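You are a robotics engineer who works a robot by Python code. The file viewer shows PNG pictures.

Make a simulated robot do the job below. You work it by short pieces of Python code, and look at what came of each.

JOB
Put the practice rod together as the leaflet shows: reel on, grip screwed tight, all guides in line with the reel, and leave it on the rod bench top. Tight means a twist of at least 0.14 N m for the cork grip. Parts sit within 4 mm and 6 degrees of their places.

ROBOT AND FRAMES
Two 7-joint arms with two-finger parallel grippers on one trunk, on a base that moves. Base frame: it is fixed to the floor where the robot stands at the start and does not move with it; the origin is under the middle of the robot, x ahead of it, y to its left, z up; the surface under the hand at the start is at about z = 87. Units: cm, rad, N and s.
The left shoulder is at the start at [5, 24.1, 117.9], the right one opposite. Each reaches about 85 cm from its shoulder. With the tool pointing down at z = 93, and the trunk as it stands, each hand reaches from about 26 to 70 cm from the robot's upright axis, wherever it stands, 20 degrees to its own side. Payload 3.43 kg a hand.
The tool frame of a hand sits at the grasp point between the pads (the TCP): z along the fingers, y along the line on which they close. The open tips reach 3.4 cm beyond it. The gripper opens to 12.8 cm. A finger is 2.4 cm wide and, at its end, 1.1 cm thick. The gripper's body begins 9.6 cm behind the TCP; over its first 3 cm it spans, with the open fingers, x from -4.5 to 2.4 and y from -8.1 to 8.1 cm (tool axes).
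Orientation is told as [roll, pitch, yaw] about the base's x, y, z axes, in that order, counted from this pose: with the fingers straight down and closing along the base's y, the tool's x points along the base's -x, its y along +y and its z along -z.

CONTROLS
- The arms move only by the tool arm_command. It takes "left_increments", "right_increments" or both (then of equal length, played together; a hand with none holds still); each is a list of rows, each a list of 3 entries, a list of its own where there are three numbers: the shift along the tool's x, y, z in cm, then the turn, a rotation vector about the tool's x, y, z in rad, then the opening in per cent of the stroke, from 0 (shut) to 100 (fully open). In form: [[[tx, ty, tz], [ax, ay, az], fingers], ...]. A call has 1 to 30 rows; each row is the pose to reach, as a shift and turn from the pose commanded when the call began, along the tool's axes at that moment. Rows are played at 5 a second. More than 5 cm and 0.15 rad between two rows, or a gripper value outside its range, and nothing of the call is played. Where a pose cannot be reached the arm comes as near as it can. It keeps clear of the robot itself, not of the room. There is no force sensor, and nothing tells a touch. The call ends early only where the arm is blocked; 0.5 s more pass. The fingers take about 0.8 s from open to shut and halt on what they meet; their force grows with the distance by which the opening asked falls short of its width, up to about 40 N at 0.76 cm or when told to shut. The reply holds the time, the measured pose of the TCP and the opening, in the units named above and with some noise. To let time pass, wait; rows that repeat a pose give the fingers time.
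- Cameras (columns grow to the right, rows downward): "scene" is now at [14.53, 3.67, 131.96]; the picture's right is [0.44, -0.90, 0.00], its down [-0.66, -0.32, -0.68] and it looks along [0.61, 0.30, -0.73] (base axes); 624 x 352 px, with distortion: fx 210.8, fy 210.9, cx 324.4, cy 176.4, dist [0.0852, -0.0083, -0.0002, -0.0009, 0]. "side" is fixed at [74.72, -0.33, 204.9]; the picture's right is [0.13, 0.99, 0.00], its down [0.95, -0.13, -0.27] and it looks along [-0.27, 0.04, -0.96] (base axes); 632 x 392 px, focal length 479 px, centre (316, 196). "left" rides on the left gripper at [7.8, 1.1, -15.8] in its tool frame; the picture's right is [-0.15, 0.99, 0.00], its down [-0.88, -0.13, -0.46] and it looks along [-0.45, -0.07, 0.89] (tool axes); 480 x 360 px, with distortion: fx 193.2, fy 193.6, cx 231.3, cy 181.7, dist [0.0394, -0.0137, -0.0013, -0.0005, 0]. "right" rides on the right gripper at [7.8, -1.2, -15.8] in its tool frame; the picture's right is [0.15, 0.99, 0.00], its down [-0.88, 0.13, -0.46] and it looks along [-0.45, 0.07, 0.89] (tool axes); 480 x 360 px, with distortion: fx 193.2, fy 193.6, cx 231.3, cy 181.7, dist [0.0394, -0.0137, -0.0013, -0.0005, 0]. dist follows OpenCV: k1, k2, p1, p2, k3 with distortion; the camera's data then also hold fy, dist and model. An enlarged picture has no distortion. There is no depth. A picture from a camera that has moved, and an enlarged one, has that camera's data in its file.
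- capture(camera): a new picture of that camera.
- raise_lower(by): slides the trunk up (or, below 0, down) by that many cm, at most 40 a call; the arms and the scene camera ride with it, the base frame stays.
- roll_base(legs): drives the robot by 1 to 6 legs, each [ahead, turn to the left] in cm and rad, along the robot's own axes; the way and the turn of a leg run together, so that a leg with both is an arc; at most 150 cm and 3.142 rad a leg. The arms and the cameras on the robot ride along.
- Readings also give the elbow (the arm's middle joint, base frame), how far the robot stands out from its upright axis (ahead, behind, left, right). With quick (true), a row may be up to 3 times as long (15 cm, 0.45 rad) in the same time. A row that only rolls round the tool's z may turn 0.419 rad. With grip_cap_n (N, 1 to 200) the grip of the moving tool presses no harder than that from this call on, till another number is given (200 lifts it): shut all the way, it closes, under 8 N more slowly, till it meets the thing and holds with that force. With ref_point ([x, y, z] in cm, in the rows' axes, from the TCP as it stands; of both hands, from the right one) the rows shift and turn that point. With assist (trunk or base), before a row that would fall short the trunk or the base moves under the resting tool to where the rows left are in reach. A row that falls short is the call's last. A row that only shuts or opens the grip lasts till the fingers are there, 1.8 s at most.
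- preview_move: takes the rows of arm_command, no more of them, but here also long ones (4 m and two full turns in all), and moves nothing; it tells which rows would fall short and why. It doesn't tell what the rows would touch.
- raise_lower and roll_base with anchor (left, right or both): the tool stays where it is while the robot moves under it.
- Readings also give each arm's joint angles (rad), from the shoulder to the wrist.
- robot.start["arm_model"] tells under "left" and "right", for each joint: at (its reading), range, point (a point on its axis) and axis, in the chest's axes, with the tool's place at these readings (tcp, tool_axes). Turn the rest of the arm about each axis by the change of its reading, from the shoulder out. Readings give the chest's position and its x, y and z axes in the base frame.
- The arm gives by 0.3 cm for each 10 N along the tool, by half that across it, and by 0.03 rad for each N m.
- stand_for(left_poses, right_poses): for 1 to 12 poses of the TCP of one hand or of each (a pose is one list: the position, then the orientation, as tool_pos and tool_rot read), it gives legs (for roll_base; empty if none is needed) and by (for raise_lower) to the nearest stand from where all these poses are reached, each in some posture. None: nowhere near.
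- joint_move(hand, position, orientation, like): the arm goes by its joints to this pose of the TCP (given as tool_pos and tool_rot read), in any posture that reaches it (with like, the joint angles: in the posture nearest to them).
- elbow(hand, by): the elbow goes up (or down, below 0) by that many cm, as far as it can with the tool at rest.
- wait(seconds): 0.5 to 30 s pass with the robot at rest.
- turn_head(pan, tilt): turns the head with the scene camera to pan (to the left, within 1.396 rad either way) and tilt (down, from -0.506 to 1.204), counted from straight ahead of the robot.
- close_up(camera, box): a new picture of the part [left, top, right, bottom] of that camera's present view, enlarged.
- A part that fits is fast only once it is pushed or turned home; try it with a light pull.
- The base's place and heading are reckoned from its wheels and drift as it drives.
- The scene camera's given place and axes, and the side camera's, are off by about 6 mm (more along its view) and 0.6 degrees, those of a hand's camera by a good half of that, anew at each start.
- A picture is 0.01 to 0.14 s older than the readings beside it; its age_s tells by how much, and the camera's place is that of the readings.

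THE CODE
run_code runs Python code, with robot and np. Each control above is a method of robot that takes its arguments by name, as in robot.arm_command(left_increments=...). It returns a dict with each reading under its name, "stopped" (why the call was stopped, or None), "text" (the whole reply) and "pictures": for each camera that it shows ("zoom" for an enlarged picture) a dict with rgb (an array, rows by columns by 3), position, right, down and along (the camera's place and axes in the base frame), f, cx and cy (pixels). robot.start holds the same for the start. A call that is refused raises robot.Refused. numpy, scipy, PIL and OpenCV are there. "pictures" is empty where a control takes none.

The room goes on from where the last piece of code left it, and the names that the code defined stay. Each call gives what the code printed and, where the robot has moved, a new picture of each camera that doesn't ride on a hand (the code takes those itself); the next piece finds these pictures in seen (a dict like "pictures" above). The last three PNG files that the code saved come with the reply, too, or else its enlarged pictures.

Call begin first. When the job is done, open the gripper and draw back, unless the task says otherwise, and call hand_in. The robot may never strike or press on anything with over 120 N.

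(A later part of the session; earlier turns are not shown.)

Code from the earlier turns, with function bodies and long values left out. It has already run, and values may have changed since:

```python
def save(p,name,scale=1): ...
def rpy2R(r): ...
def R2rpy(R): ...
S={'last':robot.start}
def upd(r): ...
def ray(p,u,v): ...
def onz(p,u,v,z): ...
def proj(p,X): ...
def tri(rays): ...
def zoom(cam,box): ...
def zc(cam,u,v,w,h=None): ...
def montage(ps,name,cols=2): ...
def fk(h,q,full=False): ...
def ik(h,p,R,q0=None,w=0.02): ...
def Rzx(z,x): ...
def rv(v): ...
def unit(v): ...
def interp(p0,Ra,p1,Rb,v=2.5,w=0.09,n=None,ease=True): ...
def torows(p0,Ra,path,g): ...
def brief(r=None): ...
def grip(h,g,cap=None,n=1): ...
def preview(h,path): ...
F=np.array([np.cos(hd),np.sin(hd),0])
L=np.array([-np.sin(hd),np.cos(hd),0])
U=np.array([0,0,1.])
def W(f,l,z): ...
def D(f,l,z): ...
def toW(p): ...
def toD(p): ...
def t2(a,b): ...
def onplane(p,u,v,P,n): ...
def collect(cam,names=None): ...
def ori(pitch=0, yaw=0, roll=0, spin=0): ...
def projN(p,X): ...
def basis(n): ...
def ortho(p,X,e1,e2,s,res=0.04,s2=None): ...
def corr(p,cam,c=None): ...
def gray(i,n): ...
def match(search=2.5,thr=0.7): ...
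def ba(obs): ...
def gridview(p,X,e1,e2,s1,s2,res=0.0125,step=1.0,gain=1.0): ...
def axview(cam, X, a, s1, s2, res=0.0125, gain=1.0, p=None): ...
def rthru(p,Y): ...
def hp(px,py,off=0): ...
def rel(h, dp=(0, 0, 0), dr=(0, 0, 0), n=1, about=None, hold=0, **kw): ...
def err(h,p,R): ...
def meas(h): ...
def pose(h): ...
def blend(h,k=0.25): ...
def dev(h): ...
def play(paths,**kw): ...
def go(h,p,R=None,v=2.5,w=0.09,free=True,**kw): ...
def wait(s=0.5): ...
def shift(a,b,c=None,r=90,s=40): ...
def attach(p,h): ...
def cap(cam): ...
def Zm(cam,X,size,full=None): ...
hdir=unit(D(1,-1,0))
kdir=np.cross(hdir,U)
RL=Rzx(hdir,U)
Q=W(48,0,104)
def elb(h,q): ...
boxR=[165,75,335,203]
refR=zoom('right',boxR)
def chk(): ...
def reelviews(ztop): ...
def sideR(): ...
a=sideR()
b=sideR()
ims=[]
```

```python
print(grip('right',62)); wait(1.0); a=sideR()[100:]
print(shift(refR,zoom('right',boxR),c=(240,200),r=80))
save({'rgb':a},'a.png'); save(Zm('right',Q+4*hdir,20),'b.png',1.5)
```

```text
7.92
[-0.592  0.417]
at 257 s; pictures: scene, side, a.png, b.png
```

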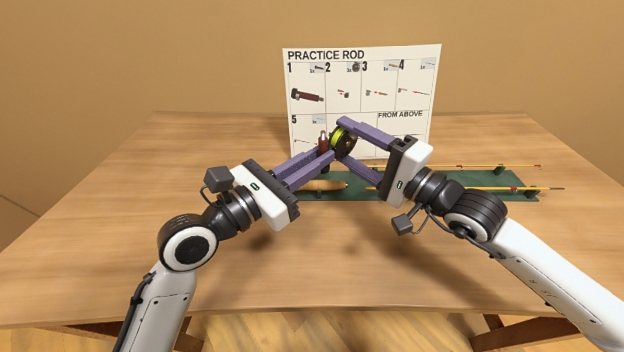

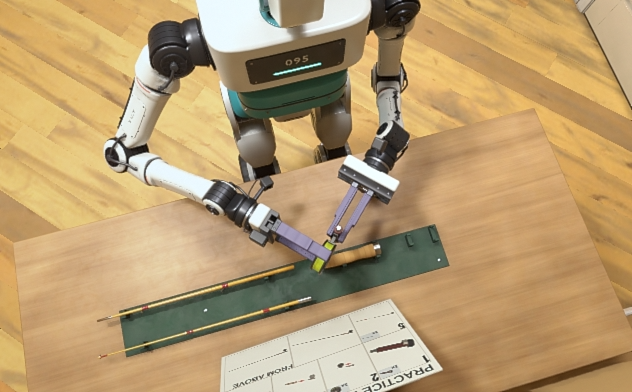

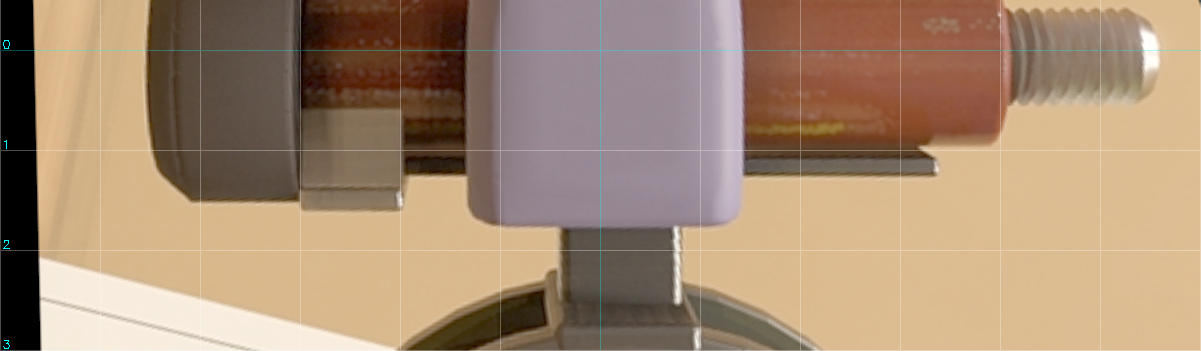

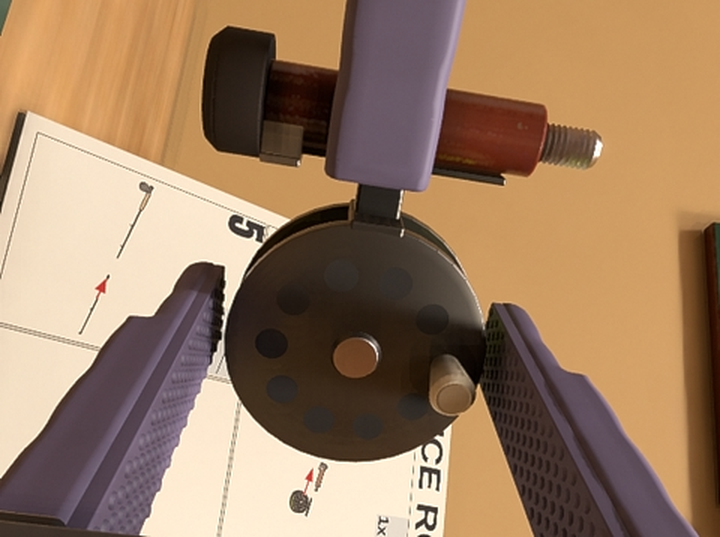

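```python
grip('right',80)
p,R=pose('right'); go('right',p+kdir*8,R,v=1.5)
go('left',W(47,24,104)-1.9*hdir,RL,v=1.5)
ag=unit(D(0.009,-1,-0.003)); Xw=W(51.77,4.7,90.41)
ng=unit(U-ag*(U@ag))
zg=unit(-ag-ng); Rg=Rzx(zg,ng-ag); Pg=Xw-zg*1.4
q,e=ik('right',Pg,Rg,[1.6,0.7,-1.5,1.7,-1.6,1.4,-1.0]); print(q,e,elb('right',q))
Xstand=W(43,-12,87.0); Rst=ori(45,0)
q,e=ik('right',Xstand+U*5.4-Rst[:,2]*1.4,Rst,q); print(q,e,elb('right',q))
p1=interp(*pose('right'),W(44,-12,106),ori(0,-60,35),v=3,w=0.14); p2=interp(W(44,-12,106),ori(0,-60,35),Pg+U*7,Rg,v=3,w=0.14)
print(preview('right',p1+p2)); brief()
```

```text
[ 1.219  0.444 -1.348  1.391 -1.338  0.986 -0.838] 0.001284027248839547 [ 32.029 -35.57  108.476]
[ 1.621  0.608 -1.966  2.428 -2.575  1.568 -1.188] 0.006372827403659337 [ 31.303 -40.222 118.545]
every row is in reach
L [48.89, 32.13, 104.02] [0.504, 1.566, 2.991] w 1.67 q [-0.213, 0.555, 0.386, 2.129, 1.819, -0.878, 2.182]
R [53.47, -4.39, 104.13] [1.571, -0.007, -0.654] w 10.22 q [0.028, 0.949, -0.389, 2.334, -2.464, 0.204, -1.367]
at 263 s; pictures: scene, side
```

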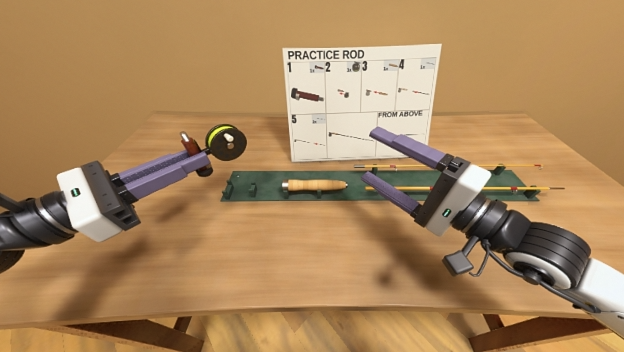

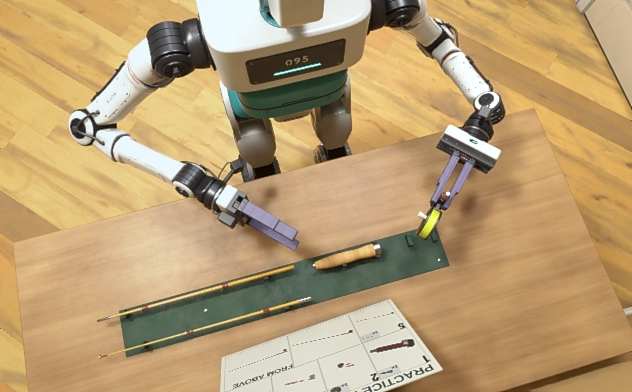

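```python
print(toW(S['last']['right_elbow']),toW(S['last']['left_elbow']))
r=upd(robot.elbow(hand='right',by=20)); print(toW(r['right_elbow']),dev('right')); brief()
grip('right',45)
ok=go('right',W(44,-12,106),ori(0,-60,35),v=2); print(ok,toW(S['last']['right_elbow']))
ok=ok and go('right',Pg+U*7,Rg,v=2); print(ok,toW(S['last']['right_elbow']),dev('right')); brief()
for z in (5.5,4.5): go('right',Pg+U*z,Rg,v=1); print(dev('right'))
im1,_=axview('right',Xw,ag,7,3,0.0125,1.2); im2,_=axview('scene',Xw,ag,7,3,0.0125,1.2)
montage([im1,im2],'a.png',1)
```

```text
[  7.148 -48.829  99.19 ] [ 1.386 41.2   92.19 ]
[  7.981 -49.617 100.54 ] (array([-0.042,  0.014, -0.053]), array([ 0.108,  0.099, -0.134]))
L [48.92, 32.1, 104.04] [0.373, 1.568, 2.862] w 1.67 q [-0.213, 0.555, 0.386, 2.131, 1.817, -0.876, 2.182]
R [53.51, -4.4, 104.12] [1.571, -0.006, -0.656] w 10.22 q [0.065, 0.995, -0.443, 2.332, -2.676, 0.173, -1.133]
True [ 27.816 -42.827 108.03 ]
True [ 31.065 -30.539 102.27 ] (array([ 0.01 ,  0.021, -0.028]), array([-0.017,  0.03 ,  0.108]))
L [48.92, 32.1, 104.03] [0.366, 1.568, 2.854] w 1.67 q [-0.211, 0.559, 0.386, 2.133, 1.815, -0.874, 2.189]
R [58.0, 11.5, 98.36] [-0.001, 0.788, -1.427] w 5.8 q [0.984, 0.25, -0.721, 1.445, -1.759, 1.477, -0.719]
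(array([-0.113, -0.053,  0.01 ]), array([-0.103,  0.029,  0.194]))
(array([ 0.037, -0.005, -0.095]), array([-0.103, -0.031,  0.133]))
at 273 s; pictures: scene, side, a.png
```

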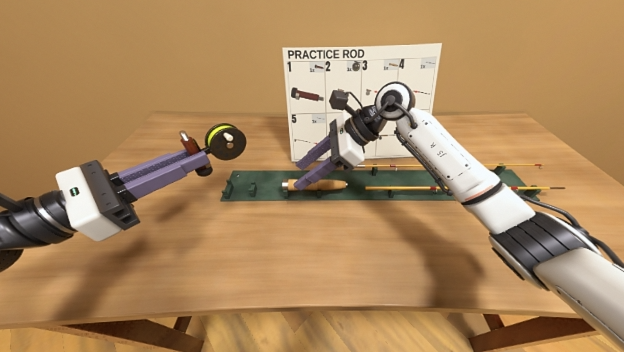

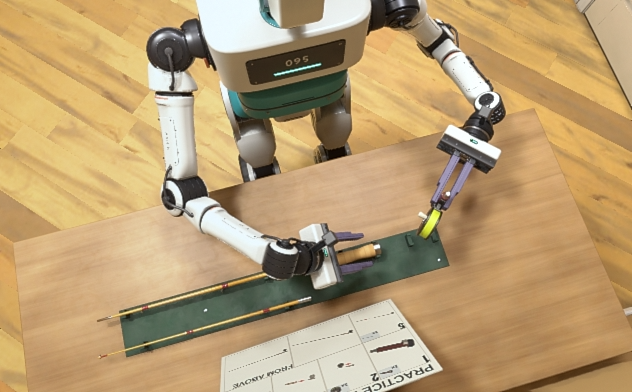

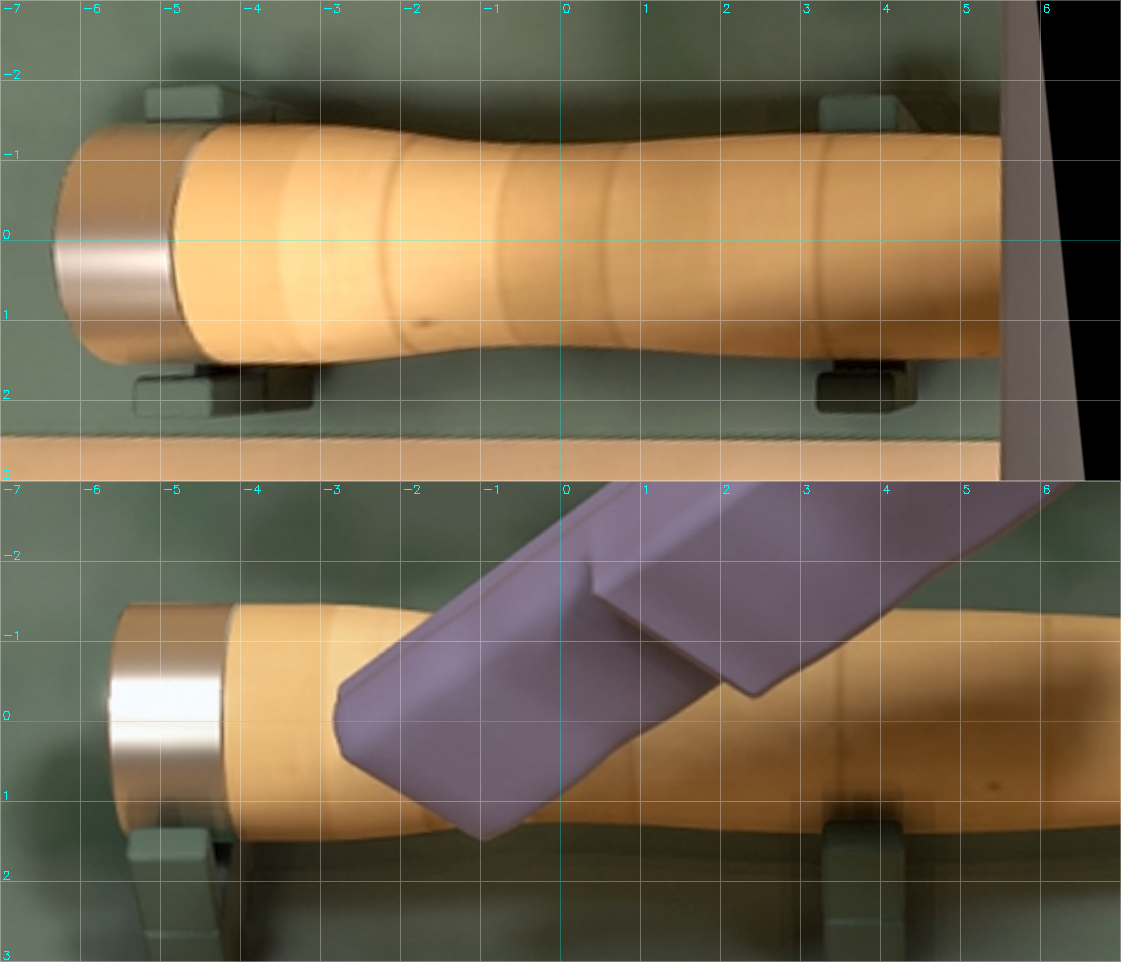

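```python
go('right',Pg-F*0.05,Rg,v=0.7,free=False); print(dev('right'),toW(S['last']['right_elbow']))
print(grip('right',0,cap=8),grip('right',0,cap=200)); wait(0.5); print(dev('right'))
rel('right',U*2.0,n=5,hold=1); print(S['last']['right_grip_width'])
X=Xw+U*2-F*0.05
im1,_=axview('right',X,ag,7,3,0.0125,1.2); im2,_=axview('scene',X+ag*3,ag,10,3,0.0175,1.2)
montage([im1,im2],'a.png',1)
```

```text
(array([0.021, 0.013, 0.093]), array([-0.137, -0.042,  0.177])) [ 29.335 -30.651  99.49 ]
2.65 2.52
(array([0.074, 0.026, 0.073]), array([ 0.264, -0.038, -0.167]))
2.51
at 280 s; pictures: scene, side, a.png
```

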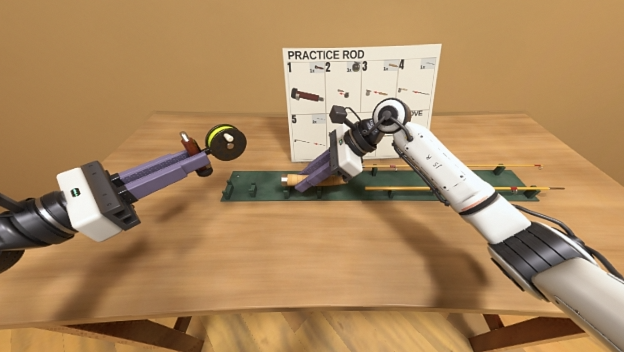

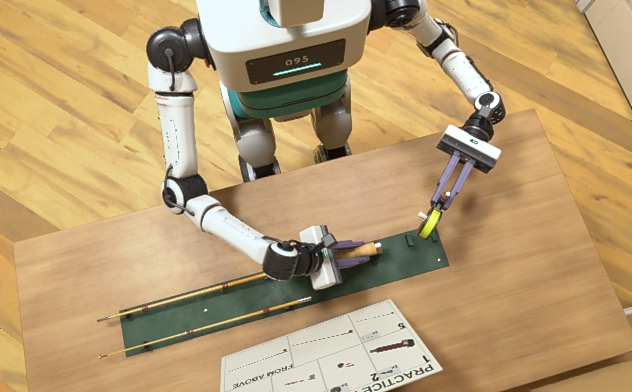

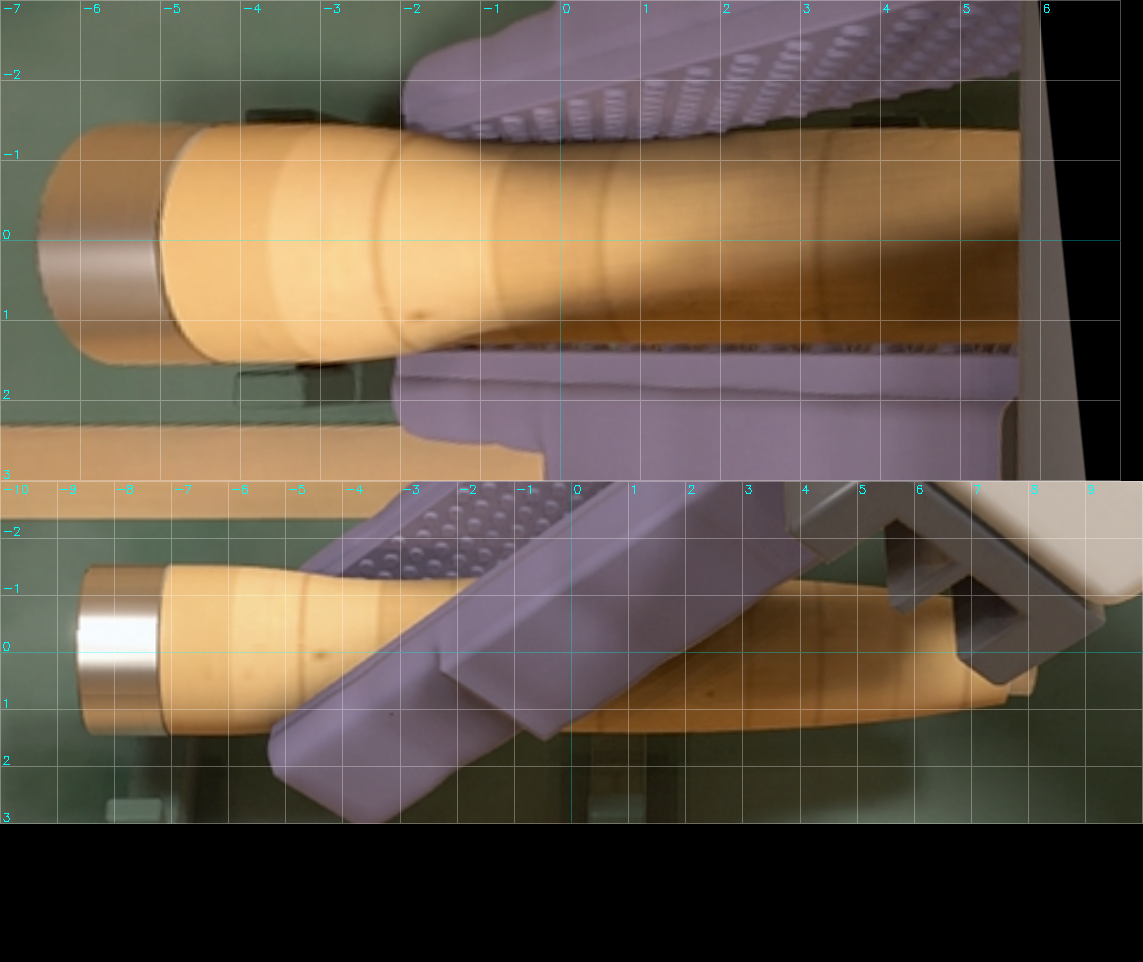

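```python
p,R=pose('right'); gX=R.T@(X-p); gA=R.T@ag   # waist point and axis in the tool frame
def gpose(Xw_,R): return Xw_-R@gX
go('right',p+U*5,R,v=1.2)
R2=rv(U*0.35)@rv(F*0.3)@R
ok=go('right',gpose(W(48,2,100),R2),R2,v=1.5,w=0.06); print(ok,toW(S['last']['right_elbow']))
p,R=pose('right'); M=p+R@(gX-5.5*gA)
z=Zm('left',M,9); print(toD(unit(z['position']-M)),toD(-R@gA))
z['rgb']=(255*(z['rgb']/255.)**0.6).astype(np.uint8); save(z,'a.png',1.5)
```

```text
True [ 30.129 -30.969 101.19 ]
[-0.378  0.872  0.311] [-0.335  0.894  0.299]
at 284 s; pictures: scene, side, a.png
```

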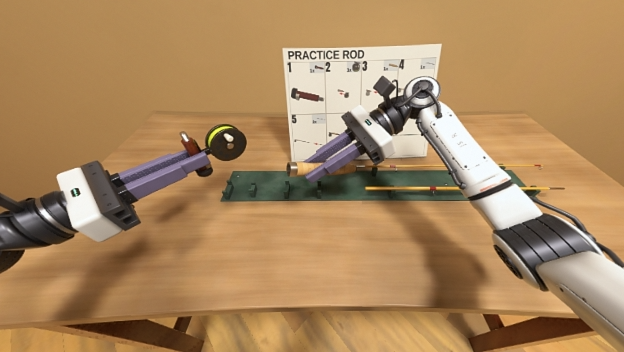

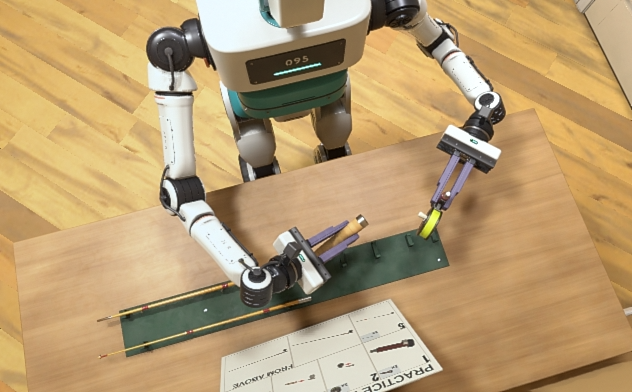

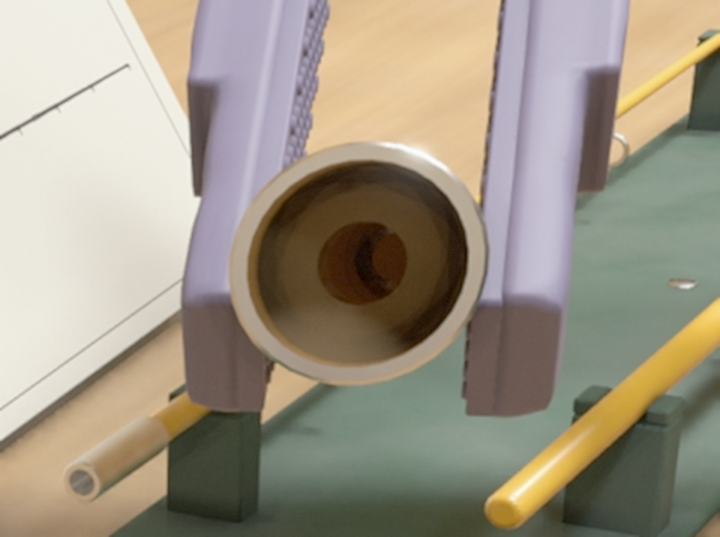

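```python
def align(R,a_tool,a_world):
    c=np.cross(R@a_tool,a_world); s=np.linalg.norm(c)
    return rv(c/s*np.arctan2(s,(R@a_tool)@a_world))@R if s>1e-9 else R
Rst=align(ori(45,35),gA,U); Xstand=W(43,-12,86.98)
q,e=ik('right',gpose(Xstand+U*5.5,Rst),Rst); print(q,e,elb('right',q))
path=interp(*pose('right'),gpose(Xstand+U*13,Rst),Rst,v=1.5,w=0.07)
print(preview('right',path[::2]+[path[-1]]))
print([round(float((p+R@(gX-5.5*gA))[2]),1) for p,R in path[::3]])
n=len(path)
for k in (n//2,n-1):
    ok=go('right',*path[k],v=1.5,w=0.07); print(ok,S['last']['right_grip_width'],toW(S['last']['right_elbow']))
    if not ok: break
if ok:
    for z in (10,8,6.6): go('right',gpose(Xstand+U*z,Rst),Rst,v=1); print(dev('right'),toW(S['last']['right_elbow']))
Xc=Xstand+U*(1.1+8.25)
ims=[]
for c in ('scene','left','right'):
    im,e2=axview(c,Xc,U,10,2.5,0.0175,1.2); ims.append(im); print(c,toD(e2))
montage(ims,'a.png',1)
```

```text
[ 0.707  1.019 -0.983  2.433 -2.465  1.129 -2.443] 0.006563402876490839 [ 17.28  -49.606 105.358]
every row is in reach
[101.5, 101.0, 100.4, 99.5, 98.5, 97.4, 96.4, 95.5, 94.9, 94.6, 94.4, 94.4]
True 2.51 [ 29.763 -38.386 105.71 ]
True 2.51 [ 19.844 -48.954 106.94 ]
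(array([ 0.082,  0.006, -0.082]), array([-0.109,  0.102, -0.11 ])) [ 18.56  -48.822 105.49 ]
(array([ 0.042,  0.102, -0.03 ]), array([-0.109,  0.102, -0.11 ])) [ 17.998 -48.798 104.95 ]
(array([-0.061,  0.017,  0.03 ]), array([-0.109,  0.102, -0.11 ])) [ 17.333 -49.243 104.92 ]
scene [-0.4   -0.916  0.   ]
left [-0.981 -0.193  0.   ]
right [ 0.63  -0.777  0.   ]
at 295 s; pictures: scene, side, a.png
```

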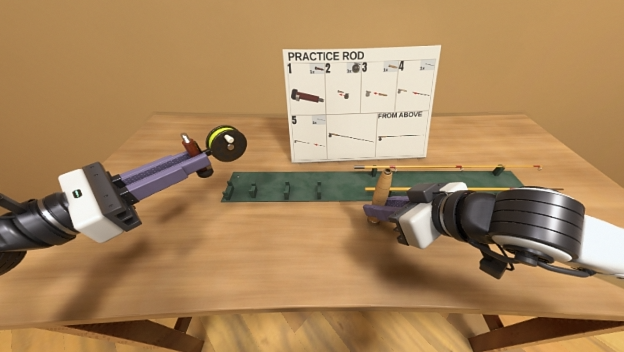

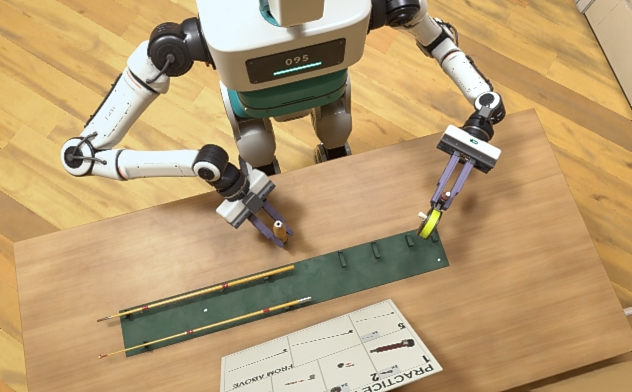

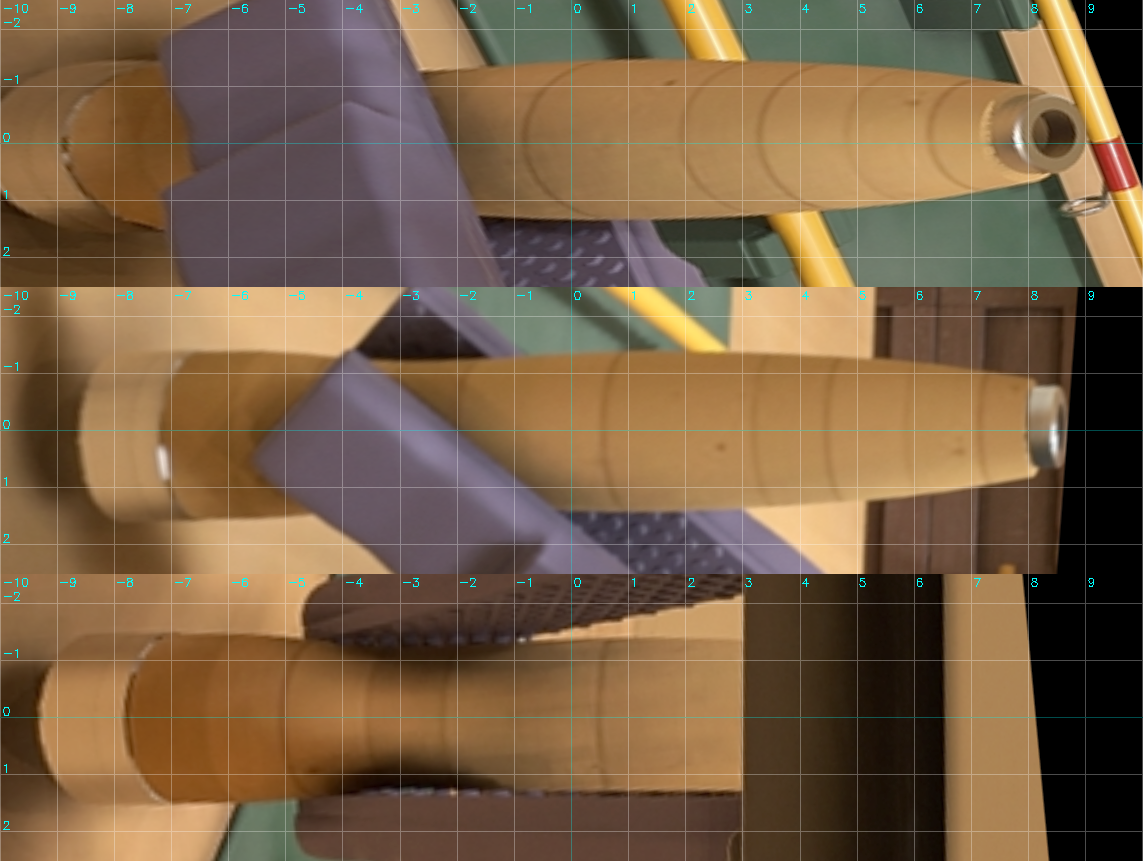

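```python
rel('right',-U*0.85,n=4,hold=1); print(dev('right'))
for i in range(3):
    rel('right',-U*0.13,n=2,hold=1); print(dev('right'))
print(grip('right',0,cap=5)); print(grip('right',26)); wait(1.0)
Xc=Xstand+U*8.25
ims=[axview(c,Xc,U,10,2.5,0.0175,1.2)[0] for c in ('scene','left','right')]
montage(ims,'a.png',1)
```

```text
(array([ 0.06 , -0.059,  0.08 ]), array([-0.109,  0.102, -0.11 ]))
(array([0.109, 0.005, 0.07 ]), array([-0.109,  0.102, -0.11 ]))
(array([0.116, 0.054, 0.17 ]), array([-0.109,  0.102, -0.11 ]))
(array([-0.061, -0.134,  0.05 ]), array([ 0.154, -0.414, -0.135]))
2.62
3.24
at 302 s; pictures: scene, side, a.png
```

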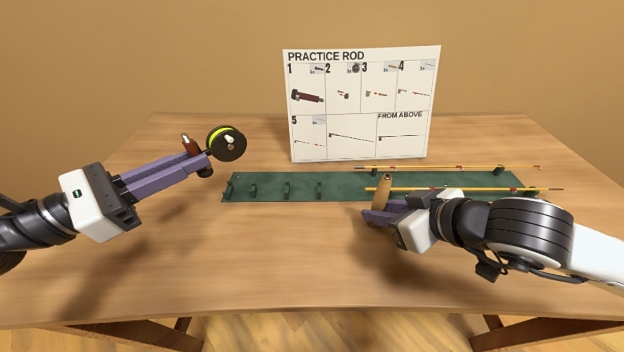

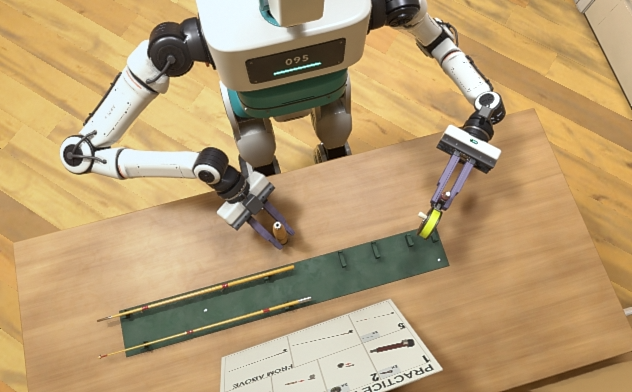

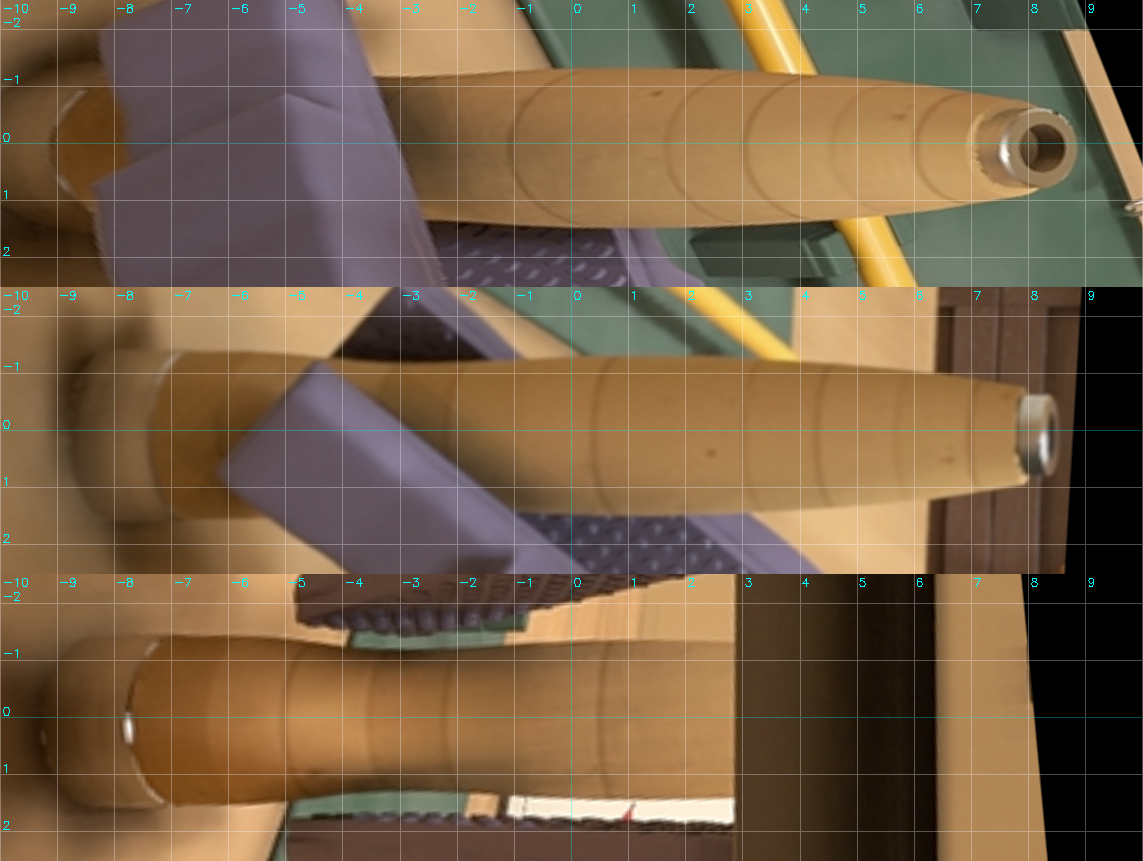

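```python
grip('right',70,cap=200)
p,R=pose('right'); go('right',p-R[:,2]*9,R,v=1.2)
p,R=pose('right'); go('right',p+U*9,R,v=1.5)
Xs2=Xstand+D(-0.07,-0.06,0)
Rv=ori(0,35)
ok=go('right',Xs2+U*23.5,Rv,v=1.5); print(ok,dev('right')); brief()
grip('right',45)
for z in (22,21): go('right',Xs2+U*z,Rv,v=1); print(dev('right'))
Xc=Xs2+U*8.25
ims=[axview(c,Xc,U,10,2.5,0.0175,1.2)[0] for c in ('scene','left','right')]
montage(ims,'a.png',1)
```

```text
STOP None ['right hand out of reach, approached as far as the arm can: row 4 (row 4: joint 4 at its end (1 is at the shoulder); short by 1.0 cm and 0.0 rad)']
STOP None ['right hand out of reach, approached as far as the arm can: row 2 (row 2: joint 4 at its end (1 is at the shoulder); short by 1.3 cm and 0.0 rad)']
True (array([0.004, 0.091, 0.082]), array([-0.264,  0.078, -0.08 ]))
L [48.92, 32.1, 104.06] [0.246, 1.569, 2.733] w 1.67 q [-0.213, 0.559, 0.384, 2.133, 1.819, -0.873, 2.183]
R [51.3, -5.21, 110.59] [-0.004, 0.005, 0.742] w 8.97 q [1.703, 0.508, -1.225, 1.709, -1.386, 1.962, -2.492]
(array([-0.008,  0.054, -0.195]), array([ 0.106,  0.074, -0.166]))
(array([ 0.004,  0.091, -0.075]), array([ 0.106,  0.074, -0.166]))
at 311 s; pictures: scene, side, a.png
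```

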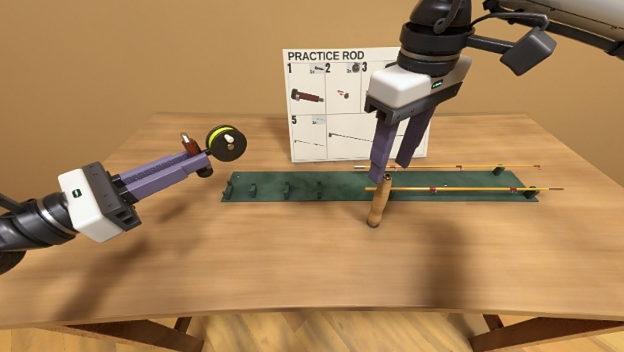

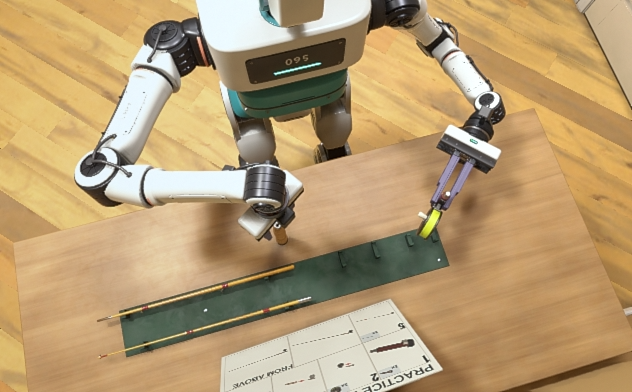

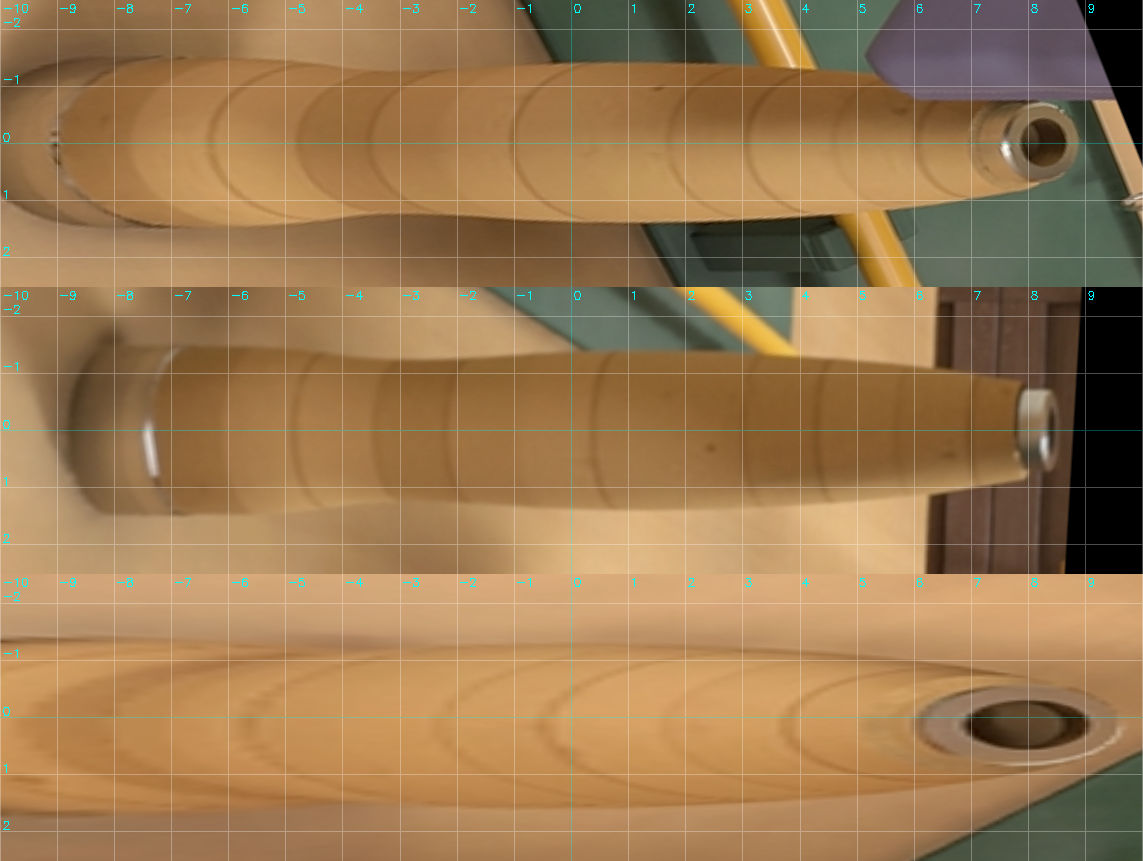

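```python
_play=play
def play(paths,**kw):
    if not _play(paths,**kw): raise RuntimeError('move stopped')
    return True
for z in (16,13,11,9.8): go('right',Xs2+U*z,Rv,v=1.2); print(dev('right'))
p,R=pose('right')
ims=[axview(c,Xc,U,10,4.2,0.0175,1.2)[0] for c in ('scene','left')]
montage(ims,'a.png',1)
save({'rgb':gridview(Zm('right',p,14),p,R[:,1],-R[:,0],4,4,0.0125,gain=1.2)},'b.png')
```

```text
(array([-0.098,  0.006, -0.195]), array([ 0.106,  0.074, -0.166]))
(array([ 0.061,  0.007, -0.06 ]), array([ 0.106,  0.074, -0.166]))
(array([0.027, 0.088, 0.03 ]), array([-0.074,  0.105,  0.135]))
(array([0.091, 0.117, 0.097]), array([-0.074,  0.105,  0.135]))
at 315 s; pictures: scene, side, a.png, b.png
```

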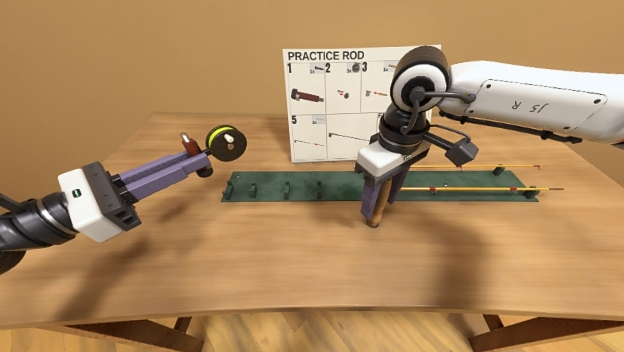

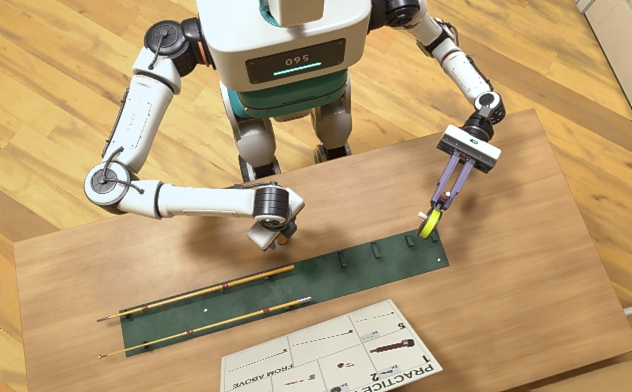

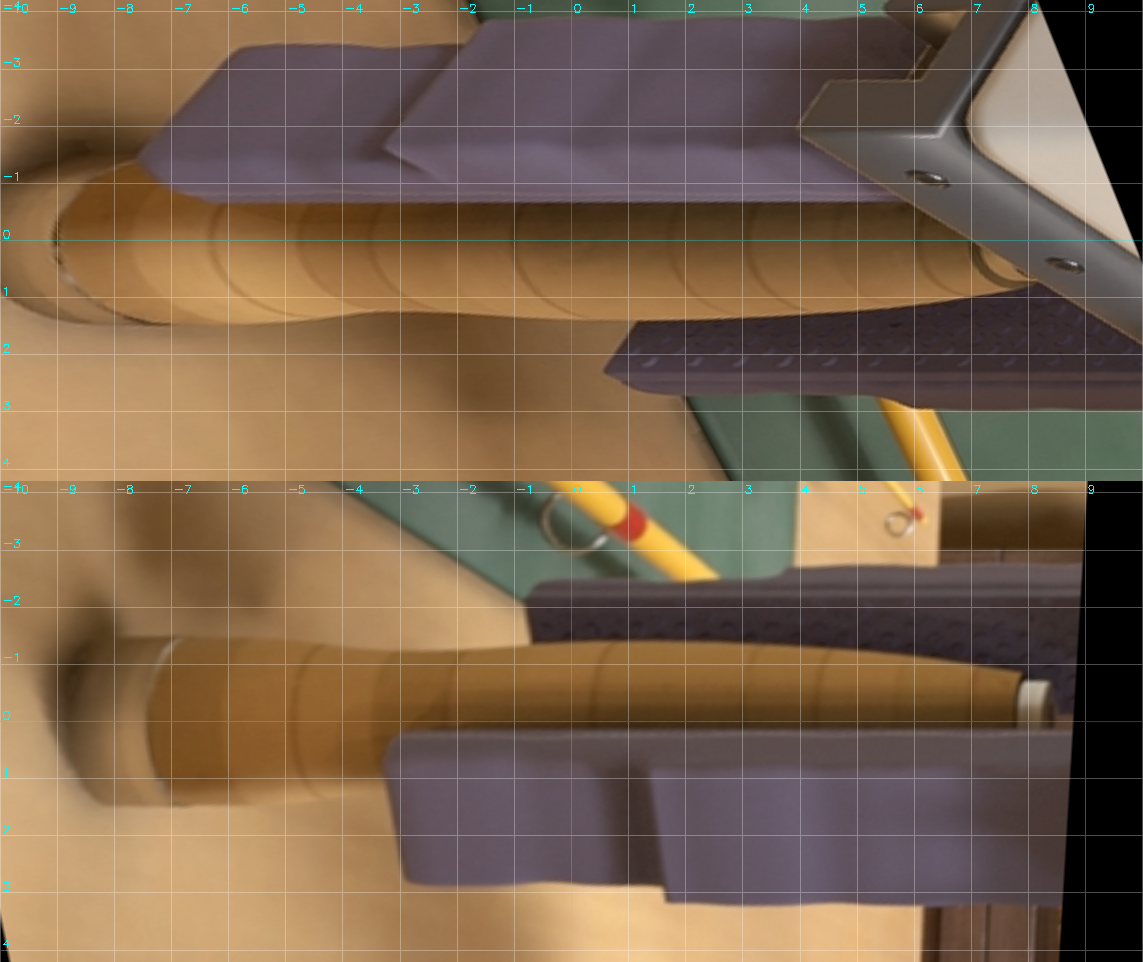

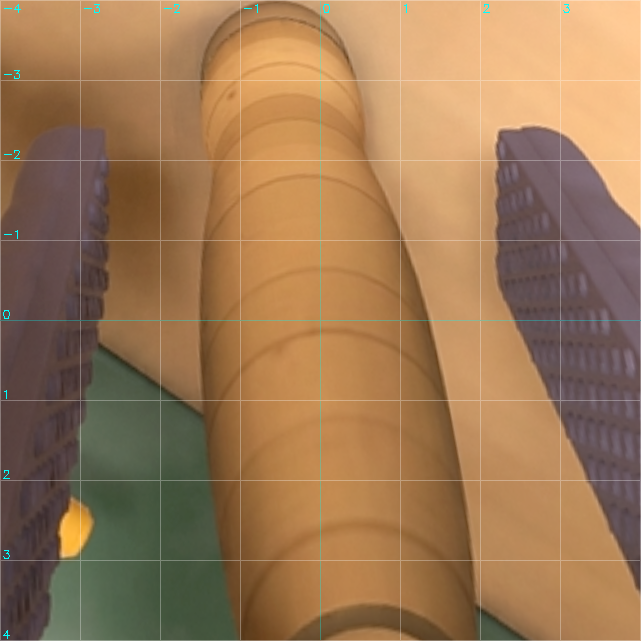

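```python
print(grip('right',0,cap=5),grip('right',0,cap=200)); wait(0.5)
rel('right',U*1.0,n=3,hold=1); print(S['last']['right_grip_width'])
ims=[axview(c,Xc+U*1.0,U,10,4.2,0.0175,1.2)[0] for c in ('scene','left')]
montage(ims,'a.png',1)
Q2=W(46,0,100)
def spinpath(p,R,ang,dz=0,step=0.3):
    n=int(np.ceil(abs(ang)/step)); return [(p+U*dz*i/n,rv(-U*ang*i/n)@R) for i in range(1,n+1)]
Pt=Q2+U*(3.9+9.8)
for y in (60,55,50): print(y,ik('right',Pt,ori(0,y)))
print(preview('right',[(Pt+U*2,ori(0,55))]+spinpath(Pt,ori(0,55),np.radians(320),step=0.8)[:3]))
print(ik('left',Q2-1.9*hdir,RL))
```

```text
2.68 2.54
2.56
60 (array([ 1.853,  0.127, -1.344,  1.288, -1.363,  1.894, -2.961]), 0.0040463136623084435)
55 (array([ 1.856,  0.127, -1.348,  1.288, -1.36 ,  1.891, -2.874]), 0.00387866380367395)
50 (array([ 1.859,  0.128, -1.352,  1.288, -1.356,  1.888, -2.788]), 0.0037186278184817463)
every row is in reach
(array([-0.198, -0.066, -0.198,  2.246,  0.908, -0.798,  2.289]), 0.006418916615598907)
at 321 s; pictures: scene, side, a.png
```

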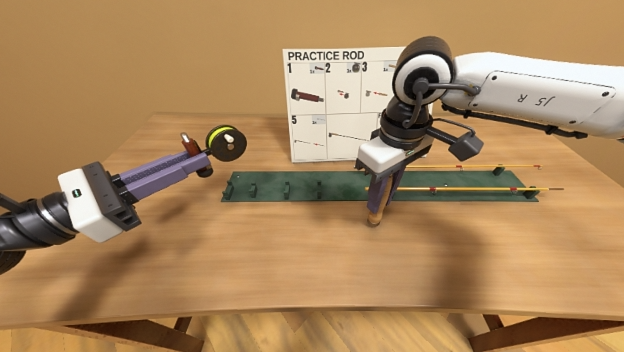

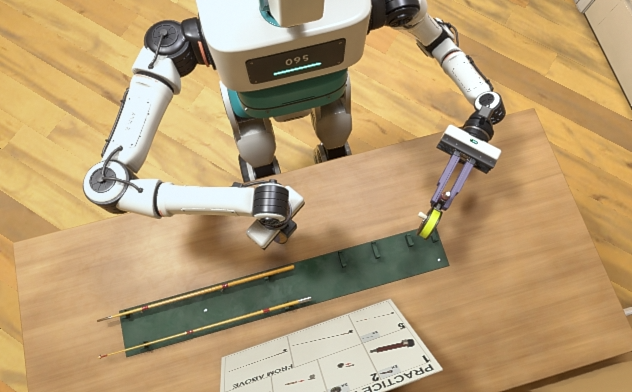

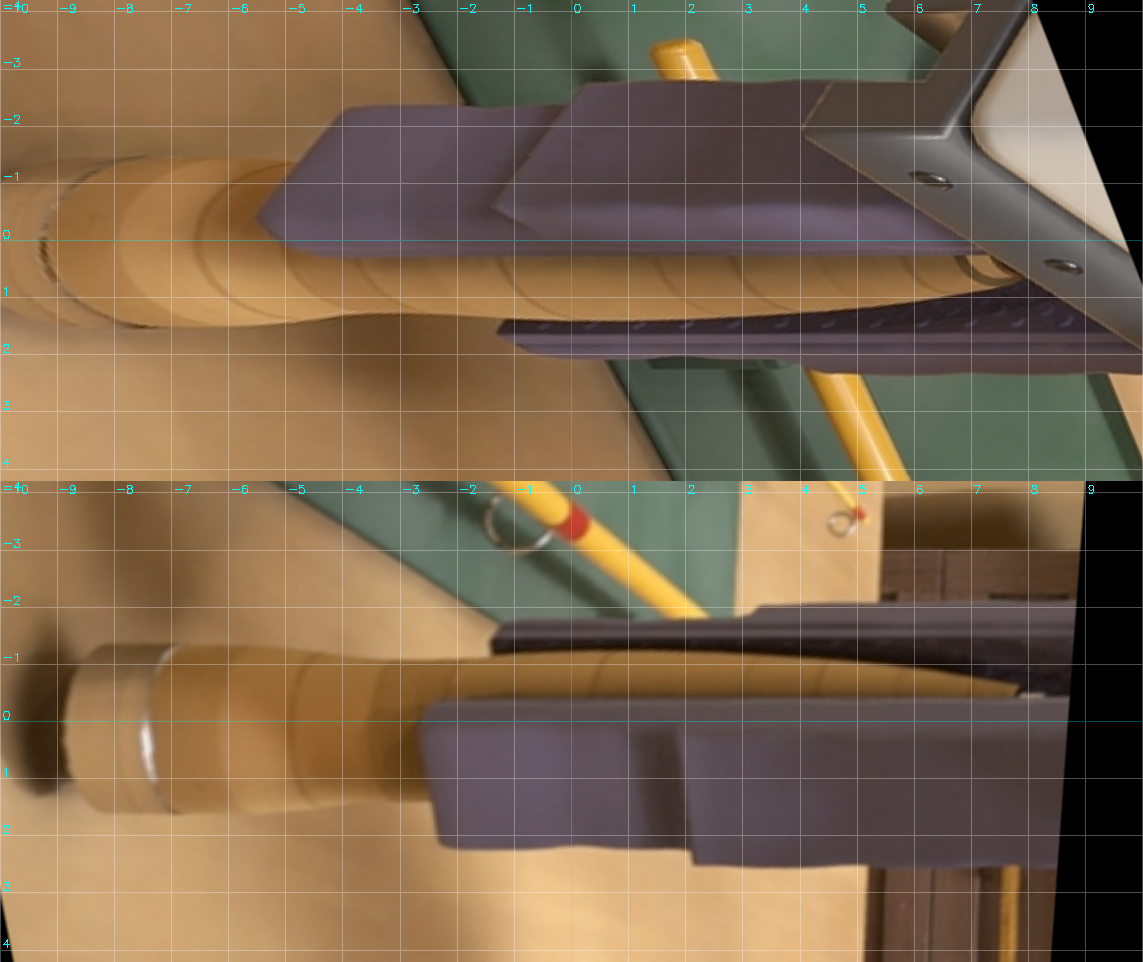

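```python
Q2=W(46,4,100); Y0=50
Pt=Q2+U*(3.9+9.8)
go('right',Xs2+U*20,Rv,v=1.5); go('right',Pt+U*3.6,ori(0,Y0),v=1.5); brief(); print(dev('right'))
go('left',Q2-1.9*hdir+L*10,RL,v=1.5); print(toW(S['last']['left_elbow']))
go('left',Q2-1.9*hdir,RL,v=1.2); print(toW(S['last']['left_elbow'])); brief()
def scr(zc_=6.5,s=7,res=0.0125,cams_=('scene','left')):
    ims=[]
    for c in cams_:
        im,e2=axview(c,Q2+U*zc_,U,s,2.2,res,1.3); ims.append(im); print(c,toD(e2))
    return ims
montage(scr(),'a.png',1)
```

```text
L [48.93, 32.08, 104.03] [0.376, 1.57, 2.863] w 1.67 q [-0.215, 0.555, 0.384, 2.129, 1.819, -0.874, 2.176]
R [52.28, 11.01, 117.37] [-0.002, -0.003, 1.004] w 2.56 q [1.974, -0.03, -1.389, 1.058, -1.29, 1.904, -2.841]
(array([0.044, 0.006, 0.053]), array([ 0.043, -0.149, -0.072]))
[ 0.027 37.457 90.42 ]
[ 1.937 29.786 87.56 ]
L [50.85, 12.2, 100.05] [0.697, 1.57, -3.102] w 1.67 q [-0.171, 0.206, -0.185, 2.269, 1.028, -0.667, 2.424]
R [52.27, 11.03, 117.35] [-0.002, -0.003, 1.004] w 2.56 q [1.974, -0.03, -1.389, 1.058, -1.29, 1.902, -2.841]
scene [ 0.134 -0.991  0.   ]
left [-0.668 -0.745  0.   ]
at 331 s; pictures: scene, side, a.png
```

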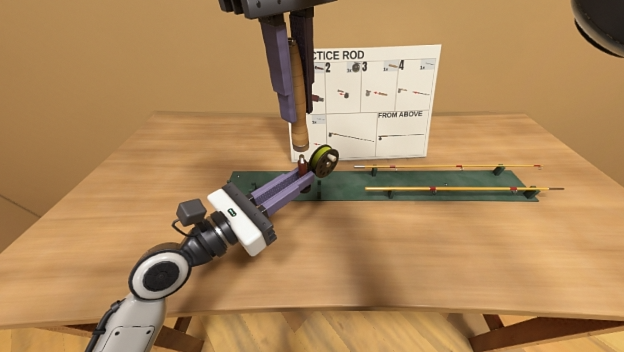

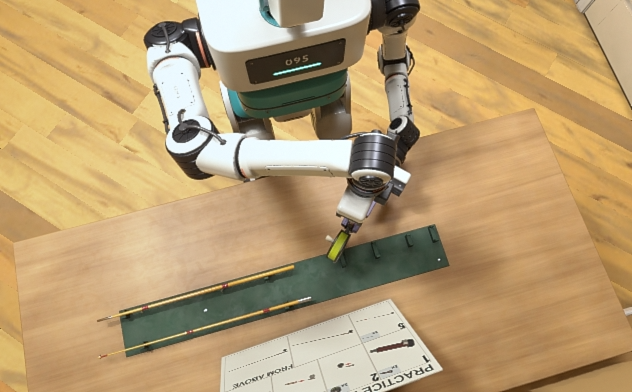

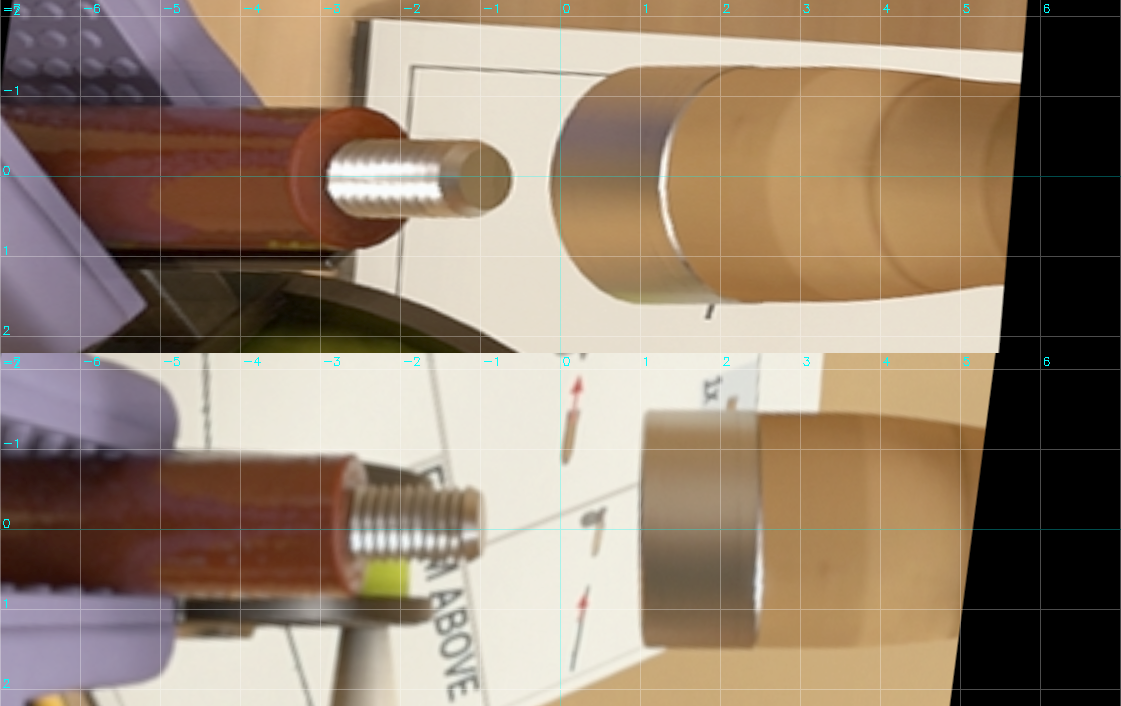

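```python
def ringv(z=8.5,s=2.6):
    return [axview(c,Q2+U*z,U,s,2.0,0.0125,1.3)[0] for c in ('scene','left')]
rows=[ringv()]
for k in range(4):
    p,R=pose('right'); pa=spinpath(p,R,np.radians(80),step=0.14); play({'right':pa+[pa[-1]]*2}); rows.append(ringv()); print(dev('right'),S['last']['right_joint angles'],S['last']['chest position'])
montage([r[0] for r in rows[:3]]+[r[1] for r in rows[:3]]+[r[0] for r in rows[3:]]+[rows[0][0]*0]+[r[1] for r in rows[3:]],'a.png',3)
```

```text
(array([-0.017, -0.148,  0.013]), array([-0.16 ,  0.01 ,  0.058])) [2.096, -0.021, -1.597, 1.058, -1.093, 1.792, -1.494] [7.18, 1.05, 118.01]
(array([ 0.085,  0.091, -0.067]), array([-0.092,  0.125, -0.099])) [2.19, -0.035, -1.77, 1.051, -0.929, 1.705, -0.154] [7.19, 1.05, 118.03]
(array([ 0.012, -0.081,  0.032]), array([-0.006,  0.132,  0.021])) [2.306, -0.066, -1.974, 1.051, -0.726, 1.614, 1.155] [7.19, 1.05, 118.0]
(array([-0.001, -0.029, -0.017]), array([-0.043, -0.029,  0.093])) [2.421, -0.134, -2.196, 1.054, -0.497, 1.532, 2.442] [7.16, 1.05, 118.16]
at 341 s; pictures: scene, side, a.png
```

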